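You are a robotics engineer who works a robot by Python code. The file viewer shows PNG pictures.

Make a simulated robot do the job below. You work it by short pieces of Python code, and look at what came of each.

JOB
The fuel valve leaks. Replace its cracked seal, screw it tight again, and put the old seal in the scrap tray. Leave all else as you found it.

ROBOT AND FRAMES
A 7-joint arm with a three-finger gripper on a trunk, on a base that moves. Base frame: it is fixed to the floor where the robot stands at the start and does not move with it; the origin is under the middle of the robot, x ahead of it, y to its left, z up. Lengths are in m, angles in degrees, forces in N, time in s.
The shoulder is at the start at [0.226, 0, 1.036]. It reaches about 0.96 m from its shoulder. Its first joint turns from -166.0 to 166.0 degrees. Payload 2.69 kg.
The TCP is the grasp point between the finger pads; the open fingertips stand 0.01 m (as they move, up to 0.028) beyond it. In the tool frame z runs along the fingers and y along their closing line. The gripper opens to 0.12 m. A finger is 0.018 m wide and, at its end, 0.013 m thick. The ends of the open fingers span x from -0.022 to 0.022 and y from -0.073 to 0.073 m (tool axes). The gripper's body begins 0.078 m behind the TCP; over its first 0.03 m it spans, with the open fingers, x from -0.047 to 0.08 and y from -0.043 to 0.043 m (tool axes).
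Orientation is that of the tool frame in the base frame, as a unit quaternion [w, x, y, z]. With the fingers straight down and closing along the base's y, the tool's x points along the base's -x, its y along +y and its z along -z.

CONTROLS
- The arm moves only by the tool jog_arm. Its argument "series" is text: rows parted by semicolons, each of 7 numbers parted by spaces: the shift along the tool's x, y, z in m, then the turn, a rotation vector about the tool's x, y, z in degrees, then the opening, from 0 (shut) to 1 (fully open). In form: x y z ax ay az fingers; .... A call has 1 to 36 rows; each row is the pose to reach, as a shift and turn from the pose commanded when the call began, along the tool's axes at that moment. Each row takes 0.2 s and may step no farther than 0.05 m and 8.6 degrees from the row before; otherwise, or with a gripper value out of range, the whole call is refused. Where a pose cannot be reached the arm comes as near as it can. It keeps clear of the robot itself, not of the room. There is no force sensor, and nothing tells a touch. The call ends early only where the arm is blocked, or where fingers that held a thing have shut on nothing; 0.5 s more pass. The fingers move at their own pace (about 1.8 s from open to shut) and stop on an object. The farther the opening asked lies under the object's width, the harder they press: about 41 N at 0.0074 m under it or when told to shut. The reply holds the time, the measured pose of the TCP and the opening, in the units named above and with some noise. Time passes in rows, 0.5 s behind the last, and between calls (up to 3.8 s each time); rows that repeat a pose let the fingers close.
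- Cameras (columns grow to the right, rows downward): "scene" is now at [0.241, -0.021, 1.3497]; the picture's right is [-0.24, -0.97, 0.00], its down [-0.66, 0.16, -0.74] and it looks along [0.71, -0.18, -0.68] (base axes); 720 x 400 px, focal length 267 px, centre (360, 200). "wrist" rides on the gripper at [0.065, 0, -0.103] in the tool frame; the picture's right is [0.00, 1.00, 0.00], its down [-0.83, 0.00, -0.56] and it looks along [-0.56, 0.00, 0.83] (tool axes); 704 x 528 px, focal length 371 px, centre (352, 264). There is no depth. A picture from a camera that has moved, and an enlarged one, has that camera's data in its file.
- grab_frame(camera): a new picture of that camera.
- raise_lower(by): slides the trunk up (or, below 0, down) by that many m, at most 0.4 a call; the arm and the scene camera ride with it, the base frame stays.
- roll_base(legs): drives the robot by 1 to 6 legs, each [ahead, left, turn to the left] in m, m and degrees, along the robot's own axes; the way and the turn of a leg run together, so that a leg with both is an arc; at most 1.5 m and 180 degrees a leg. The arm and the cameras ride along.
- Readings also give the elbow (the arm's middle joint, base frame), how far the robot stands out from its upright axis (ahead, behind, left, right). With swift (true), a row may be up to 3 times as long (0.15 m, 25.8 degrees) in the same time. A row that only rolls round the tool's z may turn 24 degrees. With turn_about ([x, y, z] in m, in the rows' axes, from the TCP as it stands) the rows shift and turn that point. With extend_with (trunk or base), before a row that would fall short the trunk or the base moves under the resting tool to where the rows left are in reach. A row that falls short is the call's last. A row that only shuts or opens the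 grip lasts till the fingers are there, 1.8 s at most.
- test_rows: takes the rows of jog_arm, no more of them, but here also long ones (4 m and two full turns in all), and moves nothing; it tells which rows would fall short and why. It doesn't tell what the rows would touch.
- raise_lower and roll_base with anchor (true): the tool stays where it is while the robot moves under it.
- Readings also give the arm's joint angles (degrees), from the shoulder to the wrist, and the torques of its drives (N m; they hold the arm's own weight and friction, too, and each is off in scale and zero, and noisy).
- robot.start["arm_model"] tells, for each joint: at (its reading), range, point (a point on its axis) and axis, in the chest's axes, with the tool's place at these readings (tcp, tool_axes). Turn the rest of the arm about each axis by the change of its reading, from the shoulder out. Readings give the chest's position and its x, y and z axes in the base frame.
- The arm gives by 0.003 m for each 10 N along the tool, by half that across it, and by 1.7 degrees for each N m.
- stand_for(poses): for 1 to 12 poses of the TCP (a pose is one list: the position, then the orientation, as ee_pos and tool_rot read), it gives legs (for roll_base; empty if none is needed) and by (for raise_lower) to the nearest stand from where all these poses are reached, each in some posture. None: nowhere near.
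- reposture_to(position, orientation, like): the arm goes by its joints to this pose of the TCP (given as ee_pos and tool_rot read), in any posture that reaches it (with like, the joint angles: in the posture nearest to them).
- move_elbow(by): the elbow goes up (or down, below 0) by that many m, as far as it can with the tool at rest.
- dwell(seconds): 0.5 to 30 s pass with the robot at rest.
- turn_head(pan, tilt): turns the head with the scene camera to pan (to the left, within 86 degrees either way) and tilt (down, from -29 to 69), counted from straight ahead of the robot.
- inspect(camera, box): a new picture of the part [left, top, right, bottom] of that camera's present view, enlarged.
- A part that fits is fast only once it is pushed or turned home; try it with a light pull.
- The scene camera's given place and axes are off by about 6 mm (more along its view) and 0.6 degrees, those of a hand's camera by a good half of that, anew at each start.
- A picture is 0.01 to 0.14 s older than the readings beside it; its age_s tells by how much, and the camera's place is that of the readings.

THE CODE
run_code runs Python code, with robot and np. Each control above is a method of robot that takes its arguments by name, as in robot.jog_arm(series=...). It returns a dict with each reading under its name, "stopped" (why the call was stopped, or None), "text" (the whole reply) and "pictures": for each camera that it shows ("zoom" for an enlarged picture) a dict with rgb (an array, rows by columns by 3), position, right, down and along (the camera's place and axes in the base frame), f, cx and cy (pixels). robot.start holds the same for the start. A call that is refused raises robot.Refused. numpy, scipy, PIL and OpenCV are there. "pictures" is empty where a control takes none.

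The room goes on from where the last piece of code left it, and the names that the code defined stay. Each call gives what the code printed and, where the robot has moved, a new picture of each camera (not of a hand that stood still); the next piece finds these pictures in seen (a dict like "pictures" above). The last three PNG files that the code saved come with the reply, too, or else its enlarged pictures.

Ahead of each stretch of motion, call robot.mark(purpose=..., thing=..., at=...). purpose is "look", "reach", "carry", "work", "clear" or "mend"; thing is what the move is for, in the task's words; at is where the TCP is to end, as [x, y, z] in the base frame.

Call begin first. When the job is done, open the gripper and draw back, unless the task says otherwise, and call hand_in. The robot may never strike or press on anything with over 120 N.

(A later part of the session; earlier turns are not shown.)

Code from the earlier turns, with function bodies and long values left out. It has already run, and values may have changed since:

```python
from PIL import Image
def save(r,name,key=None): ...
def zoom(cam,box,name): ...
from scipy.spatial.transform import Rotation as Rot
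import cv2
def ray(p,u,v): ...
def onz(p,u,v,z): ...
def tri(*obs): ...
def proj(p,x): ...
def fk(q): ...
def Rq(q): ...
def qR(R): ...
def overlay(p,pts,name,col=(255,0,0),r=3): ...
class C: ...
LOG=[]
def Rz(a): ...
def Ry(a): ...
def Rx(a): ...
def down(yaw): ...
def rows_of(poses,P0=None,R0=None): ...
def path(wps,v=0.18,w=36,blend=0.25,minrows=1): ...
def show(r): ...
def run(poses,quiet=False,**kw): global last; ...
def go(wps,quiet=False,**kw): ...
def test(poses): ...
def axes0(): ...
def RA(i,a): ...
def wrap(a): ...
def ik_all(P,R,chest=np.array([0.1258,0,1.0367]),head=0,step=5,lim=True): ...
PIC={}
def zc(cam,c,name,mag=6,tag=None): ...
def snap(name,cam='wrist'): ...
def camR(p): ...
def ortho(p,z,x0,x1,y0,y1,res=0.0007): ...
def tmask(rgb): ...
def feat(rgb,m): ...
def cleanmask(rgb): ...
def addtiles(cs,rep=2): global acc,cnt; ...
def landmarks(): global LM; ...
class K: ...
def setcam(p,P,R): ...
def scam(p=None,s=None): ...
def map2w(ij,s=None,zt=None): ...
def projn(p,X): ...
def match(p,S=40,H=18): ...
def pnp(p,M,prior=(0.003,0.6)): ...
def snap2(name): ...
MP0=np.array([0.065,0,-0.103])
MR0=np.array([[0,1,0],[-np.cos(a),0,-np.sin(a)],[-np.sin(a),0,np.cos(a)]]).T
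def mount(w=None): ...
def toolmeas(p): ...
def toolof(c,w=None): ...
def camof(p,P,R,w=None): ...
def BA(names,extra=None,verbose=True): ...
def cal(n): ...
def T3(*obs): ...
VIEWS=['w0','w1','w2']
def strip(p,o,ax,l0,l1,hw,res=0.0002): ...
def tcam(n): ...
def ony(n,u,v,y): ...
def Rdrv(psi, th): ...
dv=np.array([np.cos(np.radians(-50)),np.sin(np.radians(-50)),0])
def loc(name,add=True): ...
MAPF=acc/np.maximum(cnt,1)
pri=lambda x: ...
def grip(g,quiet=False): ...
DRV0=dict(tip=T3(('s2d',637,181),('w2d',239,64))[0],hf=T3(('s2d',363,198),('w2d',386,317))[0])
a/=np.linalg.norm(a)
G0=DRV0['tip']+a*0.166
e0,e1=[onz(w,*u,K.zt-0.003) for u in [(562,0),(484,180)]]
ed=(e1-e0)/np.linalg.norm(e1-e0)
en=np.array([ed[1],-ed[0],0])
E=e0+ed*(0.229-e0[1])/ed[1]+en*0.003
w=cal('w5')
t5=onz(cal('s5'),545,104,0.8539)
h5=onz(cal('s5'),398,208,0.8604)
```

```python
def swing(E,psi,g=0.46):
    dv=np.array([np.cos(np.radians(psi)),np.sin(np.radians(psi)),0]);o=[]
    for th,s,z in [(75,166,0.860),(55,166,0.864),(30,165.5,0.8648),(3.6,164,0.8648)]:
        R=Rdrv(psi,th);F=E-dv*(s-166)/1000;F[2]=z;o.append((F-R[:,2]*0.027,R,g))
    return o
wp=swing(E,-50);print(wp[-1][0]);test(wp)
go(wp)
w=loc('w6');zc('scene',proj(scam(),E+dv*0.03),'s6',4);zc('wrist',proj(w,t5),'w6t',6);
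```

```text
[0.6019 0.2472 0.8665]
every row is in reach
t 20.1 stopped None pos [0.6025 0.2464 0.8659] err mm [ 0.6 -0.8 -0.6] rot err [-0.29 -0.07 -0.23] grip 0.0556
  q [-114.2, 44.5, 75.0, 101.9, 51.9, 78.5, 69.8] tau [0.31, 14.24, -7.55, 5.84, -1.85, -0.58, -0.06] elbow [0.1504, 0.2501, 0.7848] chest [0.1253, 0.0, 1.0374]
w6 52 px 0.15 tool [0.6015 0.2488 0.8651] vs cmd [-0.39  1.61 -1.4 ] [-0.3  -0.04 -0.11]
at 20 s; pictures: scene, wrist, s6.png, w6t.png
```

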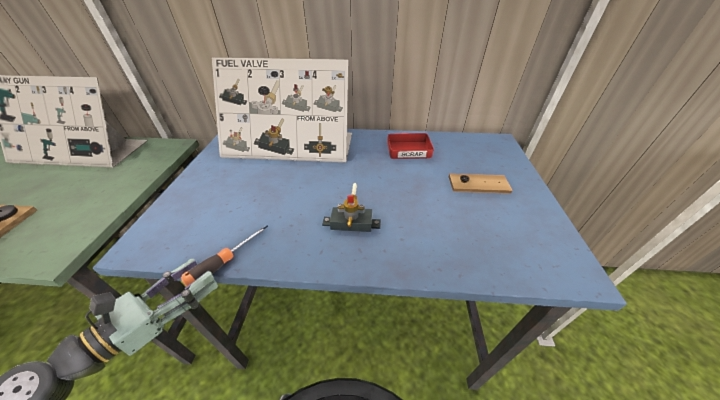

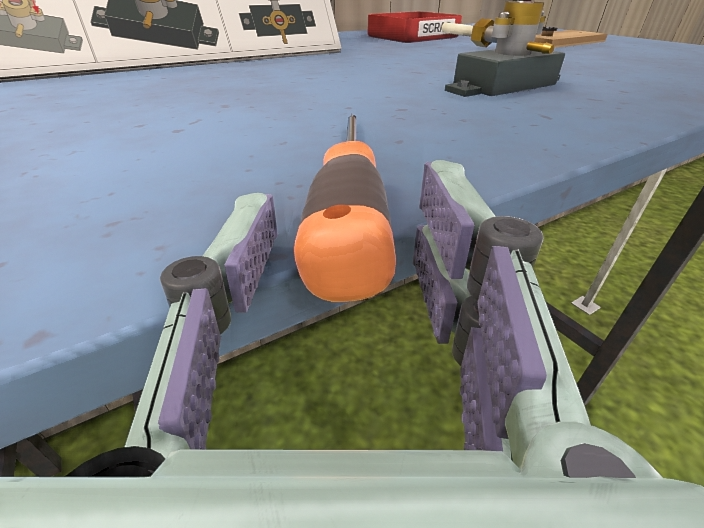

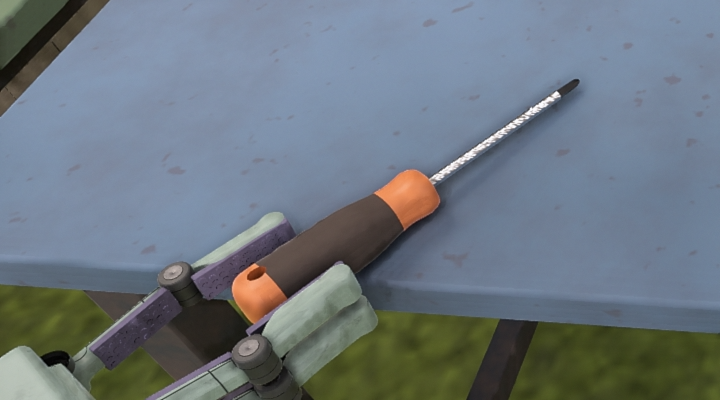

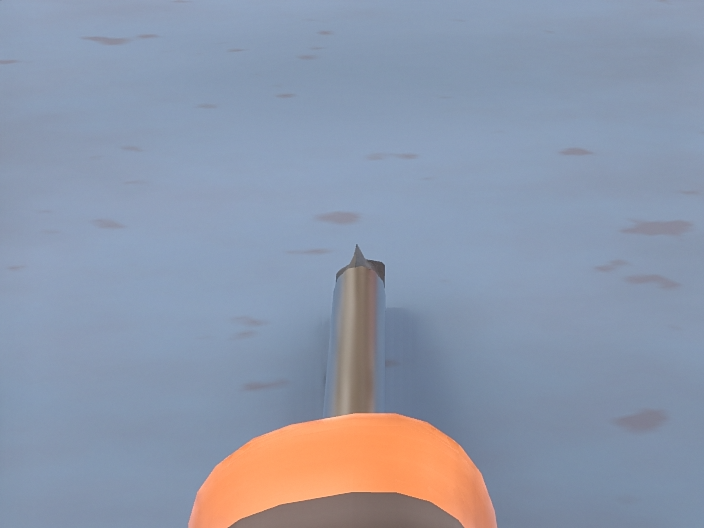

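```python
BA(VIEWS,extra=pri)
w=cal('w6');P,R=toolof(w)
t5=onz(cal('s6'),579,80,K.zt+0.0051);h5=onz(cal('s6'),433,181,K.zt+0.0116)
print('tip in tool',R.T@(t5-P)*1000,'hf',R.T@(h5-P)*1000)
overlay(cal('s6'),[P+R@np.array(t) for t in [(0,0,0.191),(0,0,0.089),(0,0,0),(0,0,-0.017),(0.022,0.028,0.026),(0.009,-0.028,0.026)]],'a.png')
overlay(cal('w6t'),[P+R@np.array(t) for t in [(0,0,0.191),(0,0,0.175),(0,0,0.12)]],'b.png')
zc('scene',proj(scam(),t5),'s6t',20);
```

```text
scene [-2.0888  5.5121 -1.5754] [ 0.3999  0.0524 -0.2723] sd [0.4417 0.4343 0.6901]
wrist [ 2.46    1.1358 -1.9396] [-0.0569 -0.5663 -0.272 ] sd [0.4385 0.7115 0.4689] [0.0409 0.0406 0.0551]
zt 0.8502923376599483 0.5682314575235565
w0 48 px 0.10 vs read [-0.1 -0.2  0. ] [-0.03  0.03 -0.  ] vs cmd [ 0.2 -0.1 -0.7] [0.02 0.04 0.14]
w1 67 px 0.11 vs read [-0.1  0.6 -0.5] [-0.07 -0.    0.04] vs cmd [ 1.   1.4 -0.9] [0.06 0.15 0.08]
w2 72 px 0.07 vs read [0.5 0.1 0.1] [0.05 0.02 0.01] vs cmd [ 0.2  0.8 -0.9] [-0.24  0.13  0.09]
w3 17 px 0.10 vs read [ 0.2 -0.4  0.2] [ 0.01  0.02 -0.05] vs cmd [ 0.2  0.8 -0.2] [-0.07  0.01  0.15]
w4 13 px 0.10 vs read [-0.1 -0.3  0.1] [0.04 0.04 0.02] vs cmd [ 1.   0.1 -0.6] [-0.08  0.1   0.18]
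w6 52 px 0.14 vs read [-0.4  0.4 -0. ] [0.01 0.03 0.  ] vs cmd [ 0.8 -0.3 -0.5] [-0.36  0.01 -0.19]
tip in tool [  0.5144   1.6132 190.5545] hf [ 1.1788  0.898  90.1014]
at 20 s; pictures: a.png, b.png, s6t.png
```

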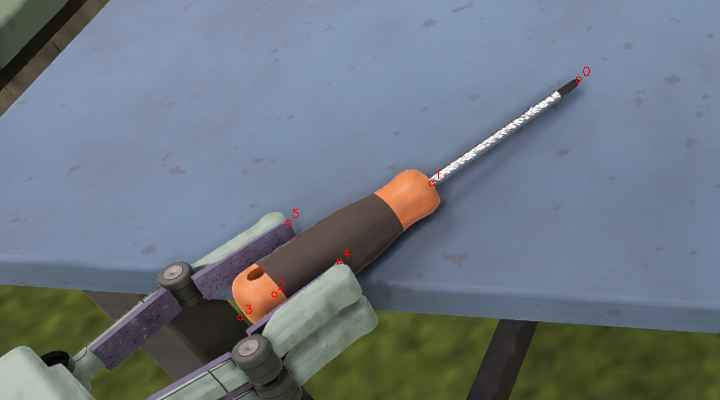

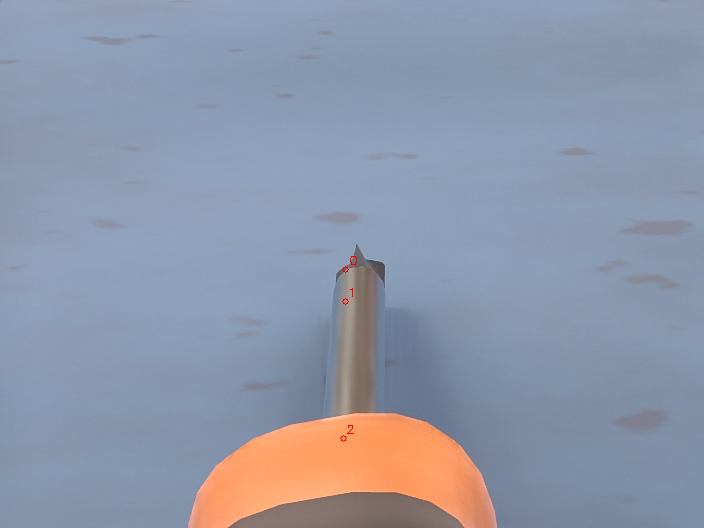

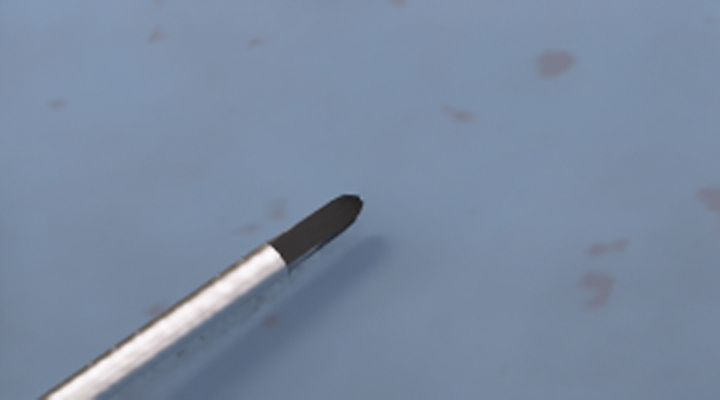

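```python
grip(0)
w=loc('w7');zc('wrist',proj(w,t5),'w7t',6);zc('scene',proj(scam(),E+dv*0.03),'s7',4)
for b in [(0.0,-0.2),(0.03,-0.2),(0.03,-0.17)]:
    ch=np.array([0.1258+b[0],b[1],1.0367]);print(b)
    for n,P,R in [('valve',[0.68,-0.1,1.10],down(100)),('valve hi',[0.68,-0.1,1.15],down(100)),('hole2',[0.72,-0.548,1.06],down(60)),('hole2 hi',[0.72,-0.548,1.11],down(60)),('park',C.P,C.R),('orig',[0.698,0.235,0.9],down(83)),('tray',[0.95,-0.365,0.92],Rdrv(-15,75)@Rz(90))]:
        s=[q for q,e in ik_all(P,R,ch,step=3) if q[5]>0 and q[1]>0 and q[2]>0]
        print('  ',n,len(s),np.round(s[len(s)//2]) if s else None)
```

```text
t 21.3 stopped None pos [0.6025 0.2464 0.8661] err mm [ 0.6 -0.8 -0.4] rot err [-0.21 -0.1  -0.15] grip 0.0327
  q [-114.2, 44.5, 75.0, 101.9, 51.9, 78.5, 69.8] tau [0.03, 13.81, -6.95, 6.43, -1.67, -0.65, -0.12] elbow [0.1504, 0.2501, 0.7848] chest [0.1253, -0.0001, 1.0374]
w7 64 px 0.17 tool [0.6026 0.2468 0.8663] vs cmd [ 0.69 -0.34 -0.2 ] [-0.34  0.02 -0.19]
(0.0, -0.2)
   valve 7 [-65. 117.  70.  92.  61. 107.  44.]
   valve hi 3 [-63. 121.  68.  84.  59. 112.  47.]
   hole2 13 [  2. 114.  85.  61.  71. 106.  54.]
   hole2 hi 9 [  6. 119.  87.  52.  68. 110.  58.]
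   park 45 [-92.  89. 121.  49. -15.  95. 114.]
   orig 30 [-75. 104.  97.  63.  74.  91. 109.]
   tray 45 [-10.  95.  79.  46.  99.  87.  70.]
(0.03, -0.2)
   valve 7 [-70. 117.  66.  97.  59. 107.  42.]
   valve hi 3 [-68. 121.  64.  90.  57. 112.  44.]
   hole2 12 [ -1. 115.  84.  68.  68. 104.  48.]
   hole2 hi 7 [  2. 119.  83.  61.  67. 109.  51.]
   park 44 [-96.  91. 122.  53. -15.  95. 115.]
   orig 27 [-80. 103.  92.  71.  77.  92. 107.]
   tray 44 [-16.  95.  79.  59.  98.  89.  63.]
(0.03, -0.17)
   valve 7 [-66. 116.  66.  98.  59. 108.  37.]
   valve hi 3 [-65. 120.  63.  91.  56. 112.  39.]
   hole2 12 [  5. 115.  86.  63.  69. 105.  49.]
   hole2 hi 8 [  8. 120.  88.  54.  66. 109.  53.]
   park 45 [-101.   91.  119.   64.  -11.   88.  115.]
   orig 24 [-82. 103.  92.  77.  77.  92. 102.]
   tray 46 [-12.  96.  81.  56.  98.  88.  61.]
at 21 s; pictures: scene, wrist, w7t.png, s7.png
```

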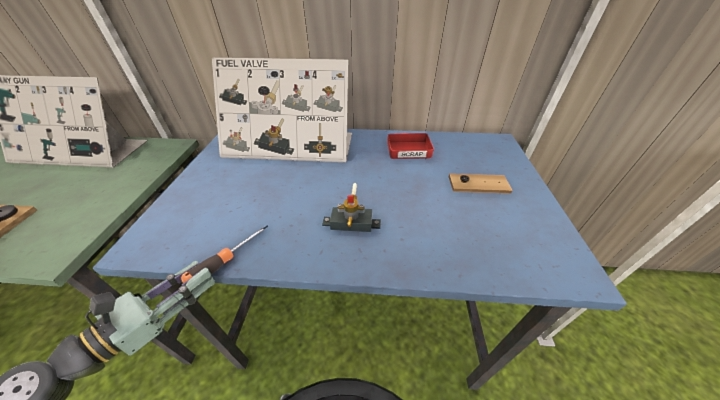

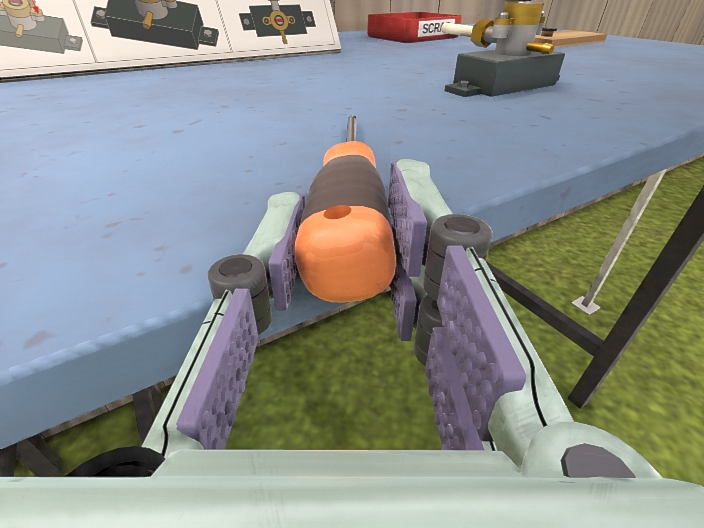

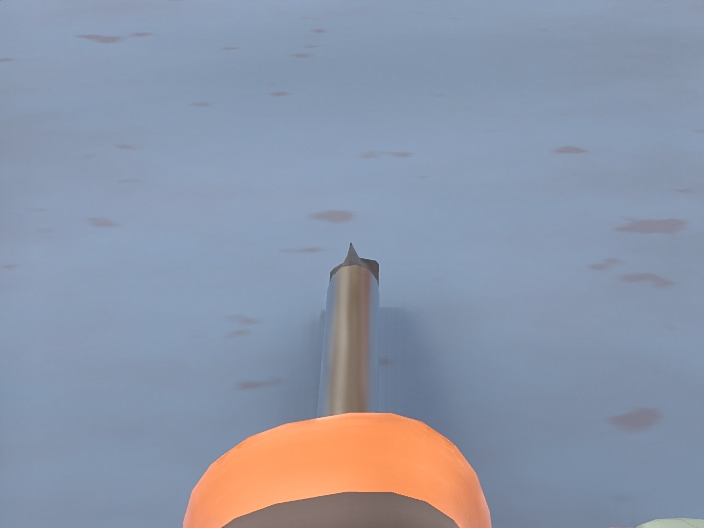

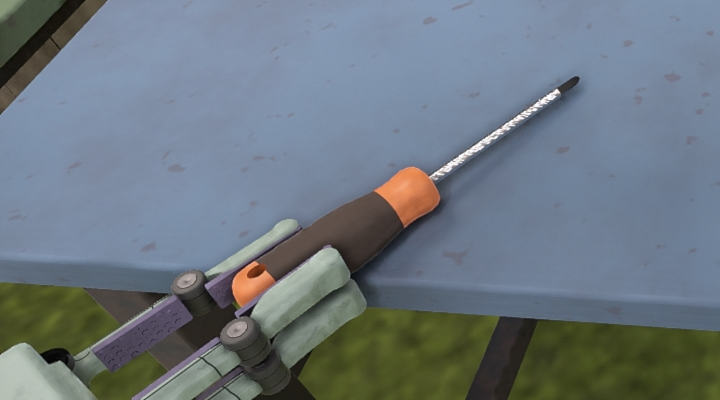

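```python
PARK=(C.P.copy(),C.R.copy())
TIP=np.array([0.0005,0.0005,0.1905])
def attip(t,R,off=None): return np.array(t,float)-R@(TIP if off is None else off)
wp=[(attip([0.722,0.102,0.885],Rdrv(-50,7)),Rdrv(-50,7),None,0.1)]
for t,th,ro in [([0.71,0.11,0.915],30,10),([0.69,0.12,0.94],60,35),([0.672,0.125,0.955],90,67)]:
    R=Rdrv(-50,th)@Rz(ro);wp.append((attip(t,R),R,None))
print(Rot.from_matrix(wp[-1][1]@down(63).T).magnitude())
r=test(wp)
if 'every row' in r['text']:
    robot.mark(purpose='carry',thing='screwdriver',at=[0.692,-0.079,1.12])
    go(wp)
    w=loc('w8');P,R=toolof(w);zc('wrist',proj(w,P+R@TIP),'w8t',12);zc('scene',proj(scam(),P+R@TIP),'s8t',12)
```

```text
1.5490388338824094e-16
every row is in reach
t 25.6 stopped None pos [0.6723 0.1253 1.1423] err mm [-0.4  0.1 -3.2] rot err [ 0.02 -0.26 -0.07] grip 0.0327
  q [-65.6, 117.3, 64.6, 85.7, 62.1, 114.3, 84.6] tau [-0.74, 18.32, -8.55, -3.43, -0.24, 0.04, -0.13] elbow [0.3846, 0.2712, 1.2157] chest [0.1263, 0.0003, 1.0363]
w8 54 px 0.07 tool [0.6731 0.1254 1.1444] vs cmd [ 0.4   0.22 -1.07] [-0.   -0.25  0.  ]
at 26 s; pictures: scene, wrist, w8t.png, s8t.png
```

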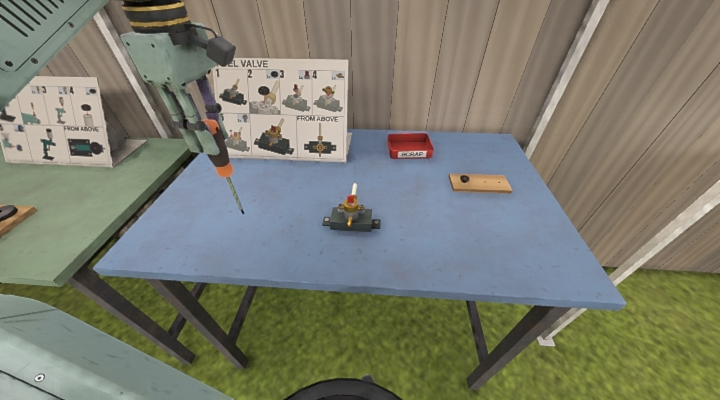

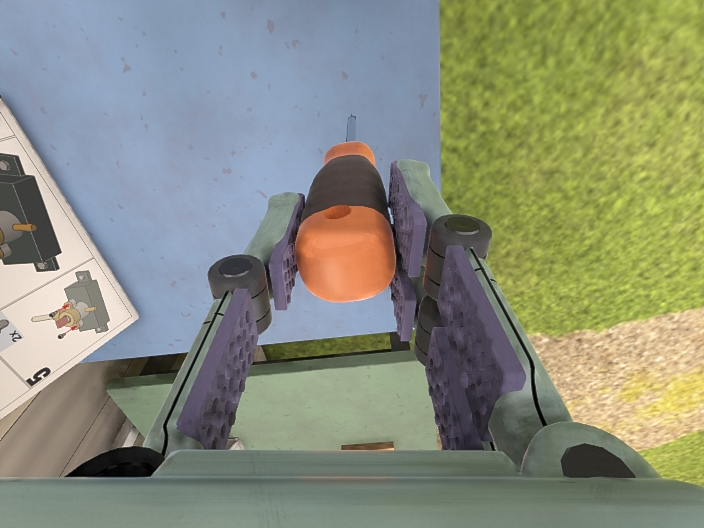

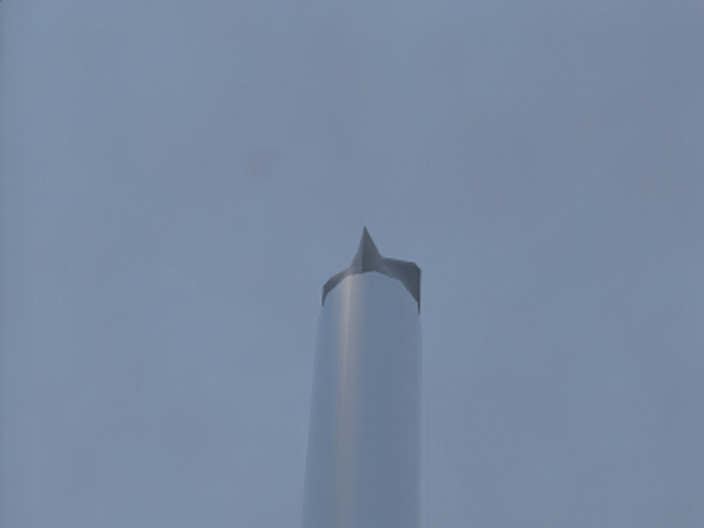

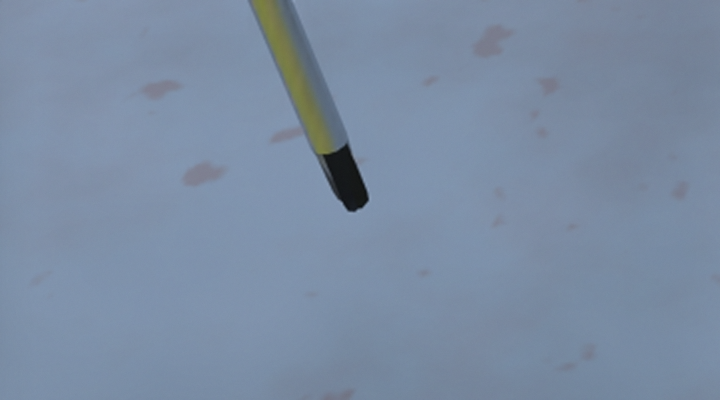

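```python
P8,R8=toolof(cal('w8'))
r=robot.roll_base(legs=[[0.02,-0.19,0]]);last=r;print(r['text'])
C.P=np.array(r['ee_pos']);C.R=Rq(r['tool_rot'])
w=loc('w9');P9,R9=toolof(w)
dR=R9@R8.T;print(Rot.from_matrix(dR).as_rotvec(degrees=True),P9-P8)
```

```text
t: 27.6
ee_pos: [0.6935, -0.0662, 1.145]
tool_rot: [-0.001, -0.522, 0.853, 0.001]
grip_width: 0.0327
joint angles: [-65.3, 117.4, 64.8, 85.5, 61.9, 114.6, 84.5]
joint torques: [-0.4, 17.72, -7.97, -4.13, -0.12, 0.06, -0.08]
elbow: [0.4077, 0.079, 1.2145]
trunk travel left (down, up): [-0.614, -0.001]
robot x, y, heading: [0.0186, -0.1893, -0.0]
stands out: [0.724, 0.306, 0.341, 0.306]
chest position: [0.1464, -0.1914, 1.0375]
chest axes: [[1.0, -0.0001, -0.0003], [0.0001, 1.0, 0.0013], [0.0003, -0.0013, 1.0]]
head pan, tilt: [-13.9, 42.6]
w9 42 px 0.08 tool [ 0.6931 -0.0664  1.1446] vs cmd [-0.38 -0.25 -0.42] [0.12 0.02 0.11]
[0.1582 0.4216 0.0346] [ 0.0201 -0.1919  0.0002]
at 28 s; pictures: scene, wrist
```

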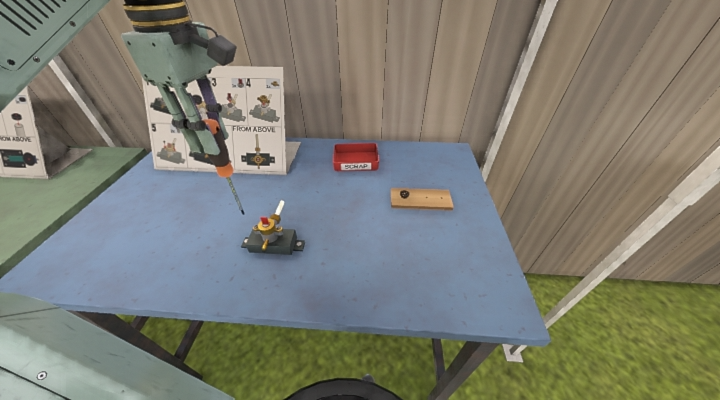

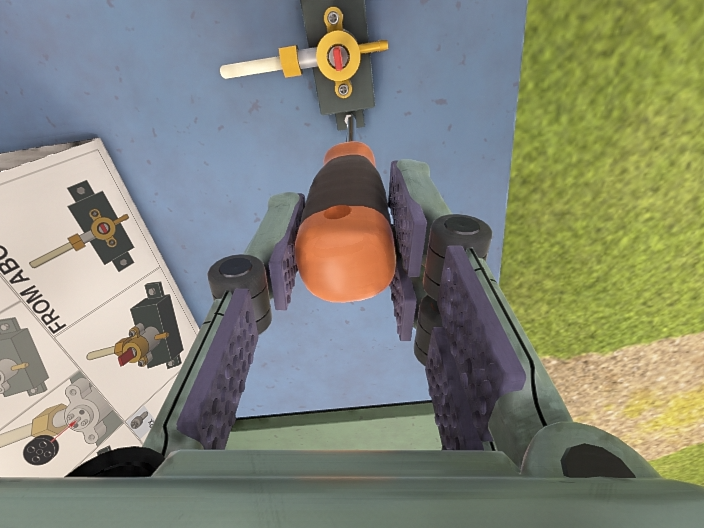

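```python
EP={}
_cal0=cal
def cal(n):
    p=PIC[n]
    return setcam(p,*p['pose']) if 'pose' in p else _cal0(n)
HE=[]
def loc(name,verbose=True):
    p=snap(name);R2=Rot.from_matrix(camR(p)).as_matrix()@MR0.T;c=camof(p,p['position']-R2@MP0,R2);M=match(c,S=16)
    if len(M)<5: print('few matches',len(M));e=np.array([9.])
    else:
        c,e,x=pnp(c,M,prior=(0.001,0.2));p['M']=M[e<0.8]
    EP['wrist']=p['pose']=(c['position'],camR(c));P,R=toolof(c);C.Pv,C.Rv=P,R;HE.append(name)
    if verbose: print(name,(e<0.8).sum(),'px %.2f'%np.median(e),'tool',P,'vs cmd',np.round((P-C.P)*1000,2),np.round(Rot.from_matrix(R@C.R.T).as_rotvec(degrees=True),2),'tip',np.round((P+R@TIP)*1000,2))
    return c
def locs(cs=[(200,270),(340,270),(330,205),(460,240)]):
    Ms=[];base=None
    for c in cs:
        p=robot.inspect(camera='scene',box=[c[0]-72,c[1]-40,c[0]+72,c[1]+40])['pictures']['zoom']
        q=setcam(p,p['position']+K.s[:3],Rot.from_rotvec(K.s[3:]).as_matrix()@Rot.from_matrix(camR(p)).as_matrix())
        M=match(q,S=16,far=1.2)
        if base is None: base=q
        if len(M): M[:,2]+=base['cx']-q['cx'];M[:,3]+=base['cy']-q['cy'];Ms.append(M)
    M=np.vstack(Ms);c,e,x=pnp(base,M,prior=(0.003,0.3));EP['scene']=(c['position'],camR(c))
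    print('scene',len(M),'px %.3f'%np.median(e),np.round(x[:3]*1000,2),np.round(np.degrees(x[3:]),3),c['position']);EP['sx']=x
def scene_now():
    p=robot.grab_frame(camera='scene')['pictures']['scene'];return setcam(p,*EP['scene'])
def match(p,S=40,H=18,far=0.6):
    out=[];h,w=p['rgb'].shape[:2];g=np.stack(np.meshgrid(np.arange(-S-H,S+H+1),np.arange(-S-H,S+H+1),indexing='ij'),-1)
    for l in LM:
        X=map2w(l);dz=(X-p['position'])@p['along']
        if dz<0.03 or np.linalg.norm(X-p['position'])>far: continue
        u=projn(p,X)
        if not(5<u[0]<w-5 and 5<u[1]<h-5): continue
        uv=(projn(p,map2w(l+g))-0.5).astype('f4');o=cv2.remap(p['rgb'],uv[...,0],uv[...,1],cv2.INTER_CUBIC);m=cleanmask(o)
        if m.mean()<0.3: continue
        f=feat(o,m);T=MAPF[l[0]-H:l[0]+H+1,l[1]-H:l[1]+H+1].astype('f4')
        c=cv2.matchTemplate(f,T,cv2.TM_CCOEFF_NORMED);c2=c*(cv2.blur(m.astype('f4'),(2*H+1,2*H+1))[H:-H,H:-H]>0.9)
        i,j=np.unravel_index(c2.argmax(),c.shape)
        if c2[i,j]<0.8 or min(i,j)==0 or max(i,j)==2*S or c[i,j]<c[i-1:i+2,j-1:j+2].max(): continue
        di=0.5*(c[i-1,j]-c[i+1,j])/(c[i-1,j]-2*c[i,j]+c[i+1,j]);dj=0.5*(c[i,j-1]-c[i,j+1])/(c[i,j-1]-2*c[i,j]+c[i,j+1])
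        out.append([*l,*projn(p,map2w(l+np.array([i+di-S,j+dj-S])))])
    return np.array(out)
_zc0=zc
def zc(cam,c,name,mag=6):
    if len(c)==3:
        ref=PIC['w1'] if cam=='wrist' else PIC['s1'];c=proj(setcam(ref,*EP[cam]),c)
    p=_zc0(cam,c,name,mag);p['pose']=EP[cam];return cal(name)
w=loc('w10');locs()
SR,e1=T3(('w1r',343.5,277),('w2r',347,262.5),('s1w',495,206));SL,e2=T3(('w1l',343,275),('w2l',352.5,260.5),('s1w',198,191));print(SR,SL,e1,e2)
tp=C.Pv+C.Rv@TIP
zc('wrist',tp,'w10t',12);zc('scene',(tp+SL)/2+[0,-0.02,0],'s10t',9);zc('wrist',(SL+SR)/2,'w10v',4.5);
```

```text
w10 50 px 0.08 tool [ 0.6931 -0.0665  1.1445] vs cmd [-0.45 -0.3  -0.53] [0.13 0.01 0.1 ] tip [691.84 -66.16 953.97]
scene 135 px 0.034 [-0.05 -0.45  0.05] [0.007 0.008 0.004] [ 0.2594 -0.2071  1.3487]
[ 0.6756 -0.1267  0.9145] [ 0.6914 -0.0793  0.9146] [7.268060243718576e-05, 2.7985109522415396e-05, 4.720587449561381e-05] [0.00016940804371495244, 6.922678374313115e-05, 0.00010956545019916352]
at 28 s; pictures: w10t.png, s10t.png, w10v.png
```

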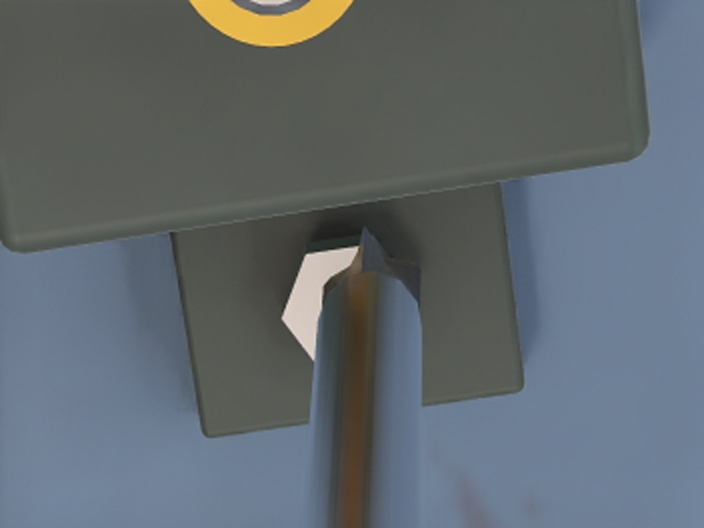

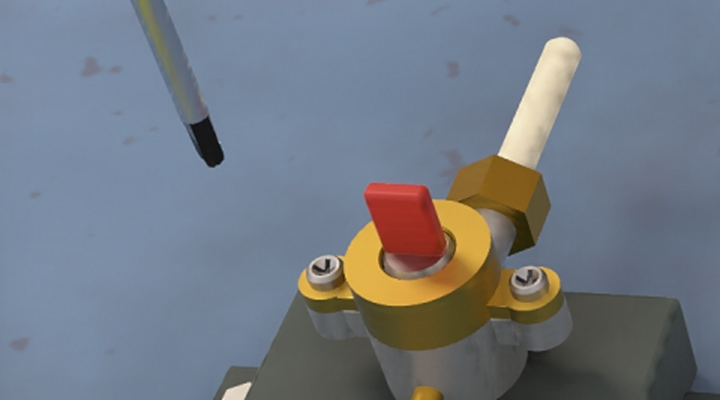

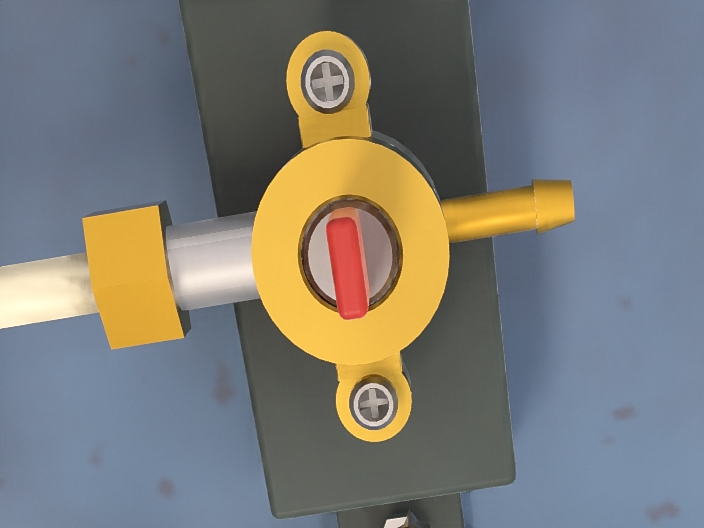

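```python
SR,e1=T3(('w1r',343.5,277),('w2r',347,262.5),('s1w',495,206),('w10v',327.3,81),('s10t',529,277));SL,e2=T3(('w1l',343,275),('w2l',352.5,260.5),('s1w',198,191),('w10v',373.5,404),('s10t',323.5,266));print(SR,SL,np.array(e1)*1000,np.array(e2)*1000)
def onplane(p,u,v,o,n):
    a,d=ray(p,u,v);return a+d*((o-a)@n)/(d@n)
w=cal('w10t');n=np.cross(ray(w,370.5,310)[1],ray(w,362,520)[1]);n/=np.linalg.norm(n)
for uv in [(214,162.5),(199,119),(147,0)]:
    x=onplane(cal('s10t'),*uv,w['position'],n);print(x,C.Rv.T@(x-C.Pv)*1000)
VC=(SL+SR)/2;VH=np.degrees(np.arctan2(*(SL-SR)[[1,0]]));print(VC,VH,np.linalg.norm(SL-SR))
VR=Rz(VH-90)  # valve frame: x toward hose, y toward left screw
def vortho(p,c,hw,name=None,n=600,Rv=None,grid=0.005):
    Rv=VR if Rv is None else Rv
    a=(np.arange(n)+0.5)/n*2*hw-hw;Y,X=np.meshgrid(-a,-a)
    uv=(projn(p,np.array(c)+X[...,None]*Rv[:,0]+Y[...,None]*Rv[:,1])-.5).astype('f4');im=cv2.remap(p['rgb'],uv[...,0],uv[...,1],cv2.INTER_CUBIC)
    if grid:
        for k in range(-int(hw/grid),int(hw/grid)+1):
            i=min(n-1,int(n/2+k*grid/hw*n/2));col=(255,0,0) if k==0 else (0,255,0);im[i,::6]=col;im[::6,i]=col
    if name: Image.fromarray(im).save(name)
    return im
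print('cover top',T3(('w10v',351,252),('s10t',417.5,253),('w2v',354.5,301),('s1w',344,171)))
print('lever top',T3(('w10v',347,269),('s10t',397,188),('w2v',335,352),('s1w',341.5,69)))
print('earR top',T3(('w10v',328.5,79),('s10t',530,288),('w2r',363,232),('w1r',338,227)))
Image.fromarray(np.hstack([vortho(cal('w10v'),SL,0.008,grid=0.002,n=400),vortho(cal('w10v'),SR,0.008,grid=0.002,n=400)])).save('a.png')
vortho(cal('w10v'),VC+[0,0,0.008],0.036,'b.png',720);
```

```text
[ 0.6756 -0.1268  0.9145] [ 0.6914 -0.0793  0.9147] [0.1558 0.0991 0.0905 0.0525 0.364 ] [0.225  0.0433 0.0504 0.1072 0.177 ]
[ 0.6907 -0.0656  0.9549] [  0.5187   1.7665 189.5389]
[ 0.6905 -0.0665  0.969 ] [  1.3886   1.6489 175.4943]
[ 0.6912 -0.0662  1.0044] [  0.7052   1.2445 140.1073]
[ 0.6835 -0.103   0.9146] 71.5605574868762 0.05010287990857521
cover top (array([ 0.6834, -0.103 ,  0.9213]), [0.0003096850733841754, 0.0003032162485516352, 0.00022687974143856235, 0.0002941745091771417])
lever top (array([ 0.6834, -0.1032,  0.9437]), [0.00015058926695885215, 0.0003289935048781005, 0.00028491777556587957, 0.0001222310593341067])
earR top (array([ 0.6753, -0.1269,  0.9108]), [0.00010904601121993466, 0.00030849345745156026, 0.00019031634947975286, 0.000168396826445154])
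at 28 s; pictures: a.png, b.png
```

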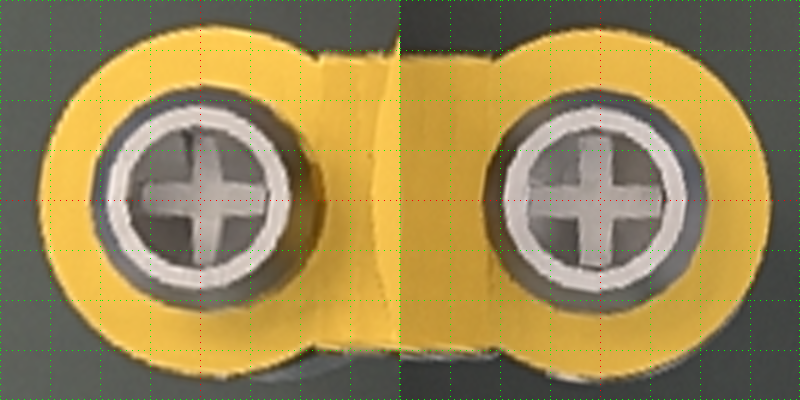

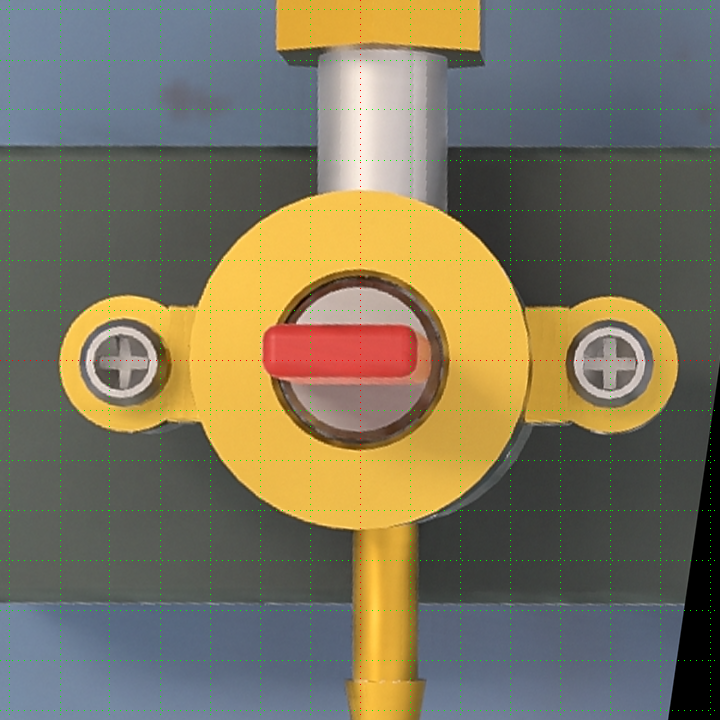

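```python
TIP=np.array([0.0006,0.0017,0.1897])
def sync(): C.P,C.R=C.Pv.copy(),Rot.from_matrix(C.Rv).as_matrix()
sync()
YAW0=VH-8.5
R=down(YAW0)
robot.mark(purpose='reach',thing='left screw',at=list(attip(SL,R)))
go([(attip(SL+[0,0,0.022],R),R,None,0.08),(attip(SL+[0,0,0.005],R),R,None,0.05)]);
```

```text
t 29.0 stopped None pos [ 0.6931 -0.0779  1.1091] err mm [-0.1  1.6 -0.3] rot err [ 0.04  0.16 -0.13] grip 0.0327
  q [-65.9, 114.7, 66.1, 91.4, 62.7, 111.1, 81.1] tau [-0.37, 17.39, -8.72, -3.87, -0.16, -0.08, -0.11] elbow [0.4069, 0.0905, 1.1994] chest [0.1454, -0.1889, 1.0364]
at 29 s; pictures: scene, wrist
```

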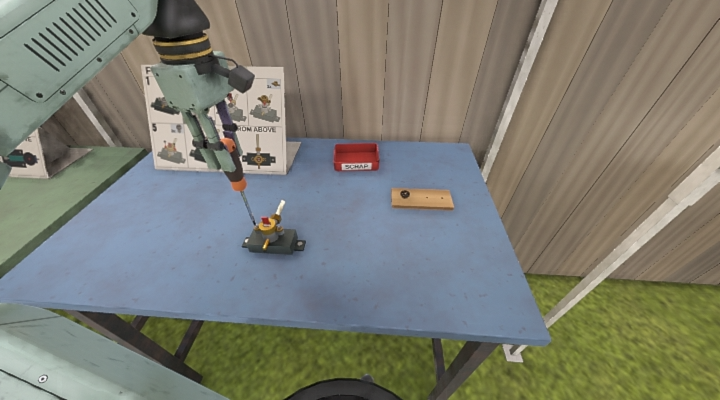

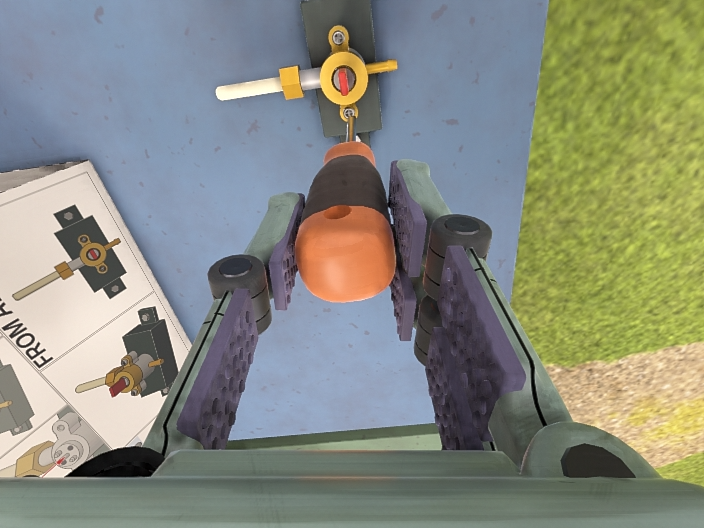

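```python
def look(name,c=None,ms=14,mw=12,marks=True,rel=False):
    w=loc(name)
    if rel: locs()
    tp=C.Pv+C.Rv@TIP;c=tp if c is None else c
    a=zc('wrist',c,name+'w',mw);b=zc('scene',c,name+'s',ms)
    if marks:
        for p,n in((a,name+'w'),(b,name+'s')): overlay(p,[tp],n+'.png')
    return tp
tp=look('a1',rel=True);print((tp-SL)*1000)
```

```text
a1 58 px 0.07 tool [ 0.6925 -0.0778  1.1092] vs cmd [-0.69  1.7  -0.13] [ 0.03  0.21 -0.03] tip [690.07 -77.46 919.55]
scene 134 px 0.032 [-0.11 -0.31 -0.05] [-0.001 -0.004  0.001] [ 0.2589 -0.2049  1.3487]
[-1.3772  1.8074  4.8805]
at 29 s; pictures: a1w.png, a1s.png
```

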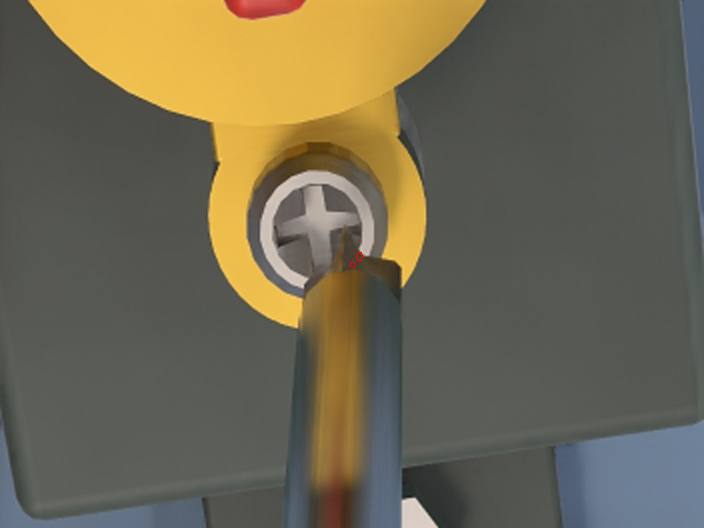

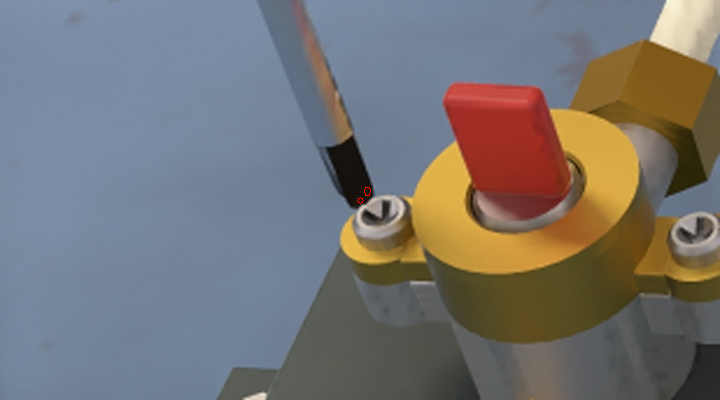

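```python
print(last['chest axes'],last['trunk travel left (down, up)'])
sync()
go([(attip(SL+[0,0,0.002],R),R,None,0.01)]);print(last['chest axes'])
tp=look('a2',ms=24,rel=True);print((tp-SL)*1000)
```

```text
[[1.0, -0.0001, -0.0001], [0.0001, 1.0, 0.0], [0.0001, 0.0, 1.0]] [-0.614, -0.001]
t 30.6 stopped None pos [ 0.6931 -0.0796  1.1057] err mm [-0.1 -0.1 -0.7] rot err [ 0.02 -0.26 -0.13] grip 0.0327
  q [-66.0, 114.4, 66.0, 92.1, 63.0, 110.5, 80.7] tau [-0.16, 16.98, -8.58, -3.72, -0.15, -0.16, -0.11] elbow [0.4045, 0.0908, 1.197] chest [0.1453, -0.1889, 1.0364]
[[1.0, -0.0001, -0.0001], [0.0001, 1.0, 0.0], [0.0001, 0.0, 1.0]]
a2 60 px 0.07 tool [ 0.6932 -0.0798  1.1062] vs cmd [-0.01 -0.29 -0.15] [-0.08 -0.32 -0.01] tip [692.52 -79.83 916.51]
scene 134 px 0.034 [-0.06 -0.32 -0.  ] [-0.003  0.005  0.002] [ 0.259  -0.2049  1.3487]
[ 1.0689 -0.5623  1.8406]
at 31 s; pictures: scene, wrist, a2w.png, a2s.png
```

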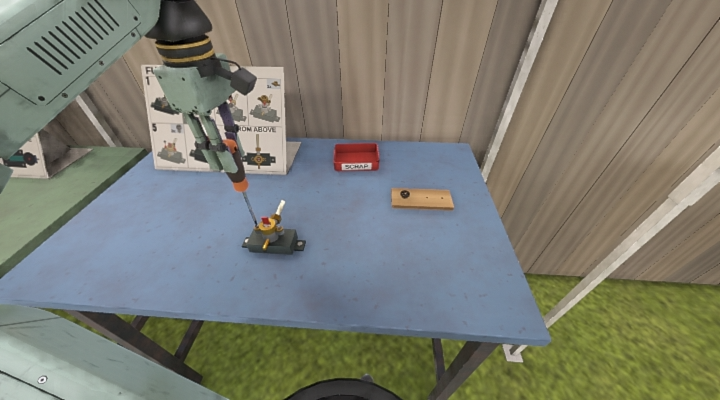

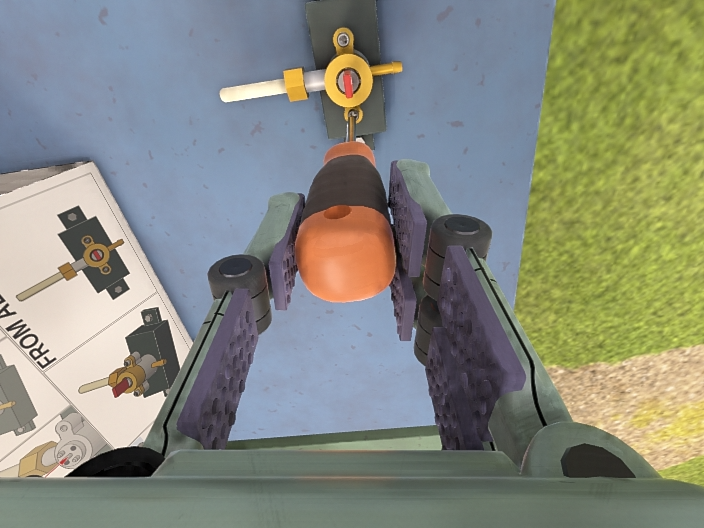

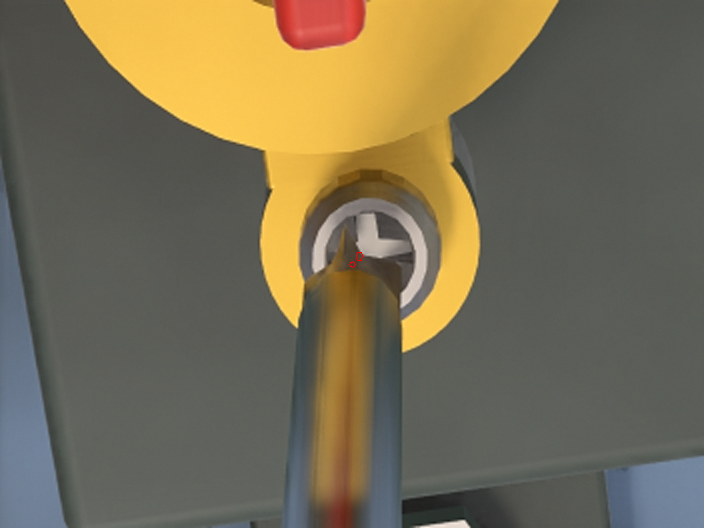

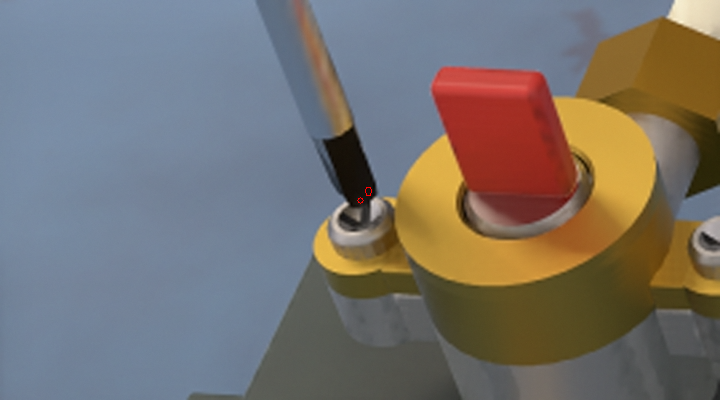

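```python
robot.mark(purpose='work',thing='left screw',at=list(C.P+[0,0,-0.006]))
go([(C.P+[-0.0008,0.0004,-0.002],None,None,0.012),(C.P+[-0.0008,0.0004,-0.0062],None,None,0.012)])
tp=look('a3',ms=15);print((tp-SL)*1000)
```

```text
t 31.9 stopped None pos [ 0.6915 -0.0801  1.103 ] err mm [-0.9 -1.   2.8] rot err [ 0.08 -0.35 -0.13] grip 0.0327
  q [-66.3, 114.1, 66.2, 92.9, 63.3, 110.1, 80.5] tau [0.06, 16.63, -7.75, -3.55, -0.4, -0.06, -0.02] elbow [0.4095, 0.094, 1.1966] chest [0.1452, -0.1889, 1.0365]
a3 60 px 0.08 tool [ 0.6923 -0.0796  1.1017] vs cmd [-0.13 -0.53  1.52] [ 0.01 -0.37 -0.02] tip [691.74 -79.35 911.98]
[ 0.2871 -0.086  -2.6866]
at 32 s; pictures: scene, wrist, a3w.png, a3s.png
```

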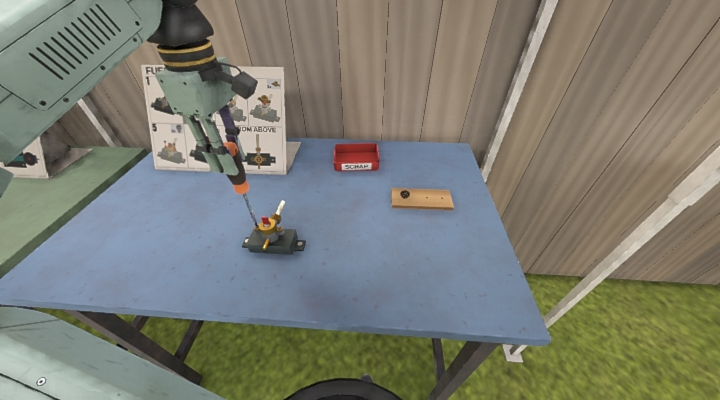

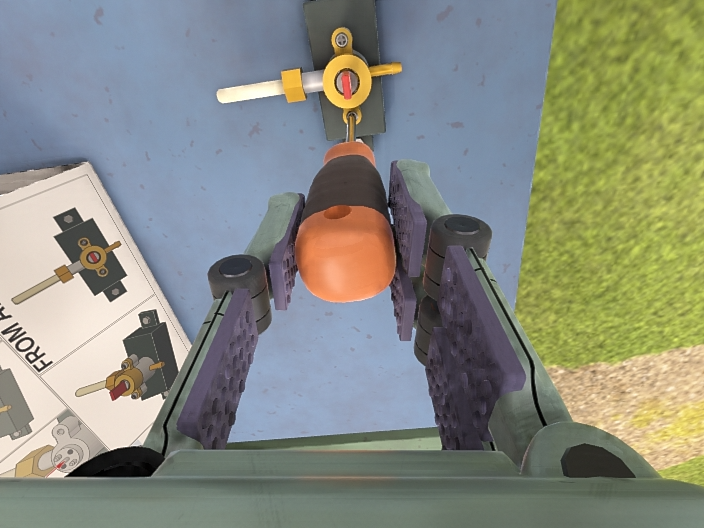

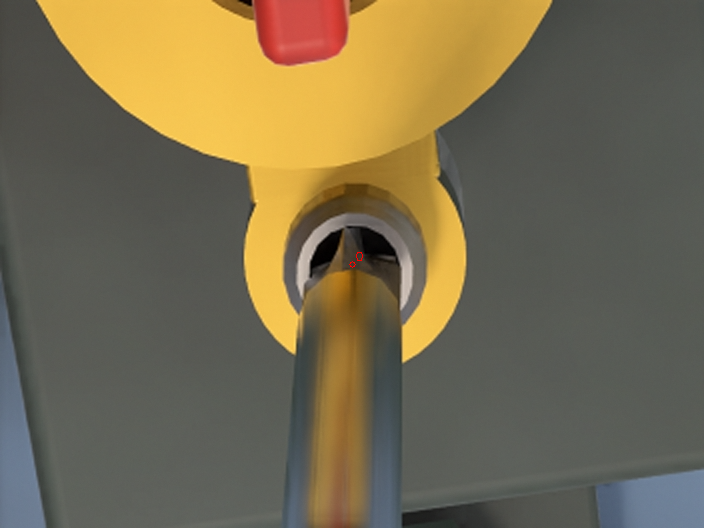

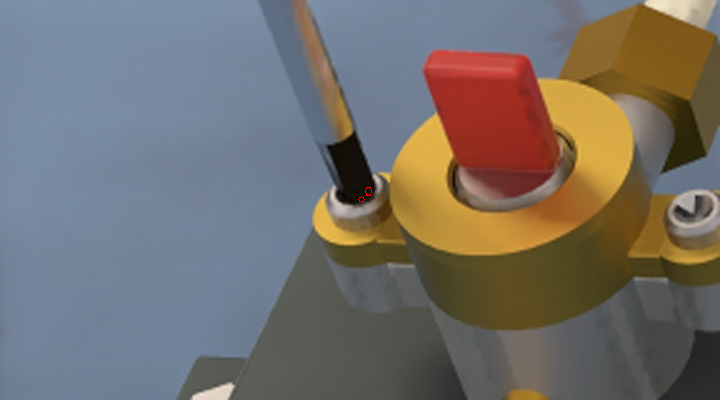

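```python
C.yaw=YAW0
def rolls(seq,dry=False,quiet=False):
    """seq: rows (shift of the tip in base axes, anticlockwise angle), from the present command"""
    global last
    txt='; '.join('%.5f %.5f %.5f 0 0 %.2f 0'%(*(C.R.T@np.array(d,float)),-a) for d,a in seq)
    if dry: print(robot.test_rows(series=txt,turn_about=list(TIP))['text']);return
    r=robot.jog_arm(series=txt,turn_about=list(TIP));last=r
    if r['stopped']: print('STOPPED',r['text']);C.P=np.array(r['ee_pos']);C.R=Rq(r['tool_rot']);return r
    d,a=seq[-1];t=C.P+C.R@TIP+d;C.R=C.R@Rz(-a);C.P=t-C.R@TIP;C.yaw+=a;LOG.append((r,C.P.copy(),C.R.copy()))
    if not quiet: show(r)
    return r
def prof(total,step):
    n=int(np.ceil(abs(total)/step+1));wv=np.ones(n);wv[0]=wv[-1]=0.5
    return np.cumsum(wv)/wv.sum()
Z=np.array([0,0,1.])
rolls([(Z*0,a) for a in np.arange(20,241,20)],dry=True)
rolls([(-Z*0.0015,0),(-Z*0.003,2)]+[(-Z*0.003,2+43*f) for f in prof(43,8)])
tp=look('a4',ms=15);print((tp-SL)*1000)
```

```text
every row is in reach
t 34.2 stopped None pos [ 0.6916 -0.0787  1.1019] err mm [-0.5 -0.9  4.7] rot err [ 0.12 -0.23 -0.24] grip 0.0327
  q [-67.9, 117.7, 69.4, 92.7, 60.2, 106.6, 37.7] tau [0.08, 13.81, -5.64, -2.75, -0.44, -0.27, -0.13] elbow [0.3906, 0.0893, 1.2154] chest [0.1458, -0.1891, 1.036]
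a4 71 px 0.06 tool [ 0.692  -0.079   1.1018] vs cmd [-0.04 -1.2   4.62] [ 0.11 -0.32 -0.16] tip [691.66 -79.71 912.08]
[ 0.2131 -0.4401 -2.5901]
at 34 s; pictures: scene, wrist, a4w.png, a4s.png
```

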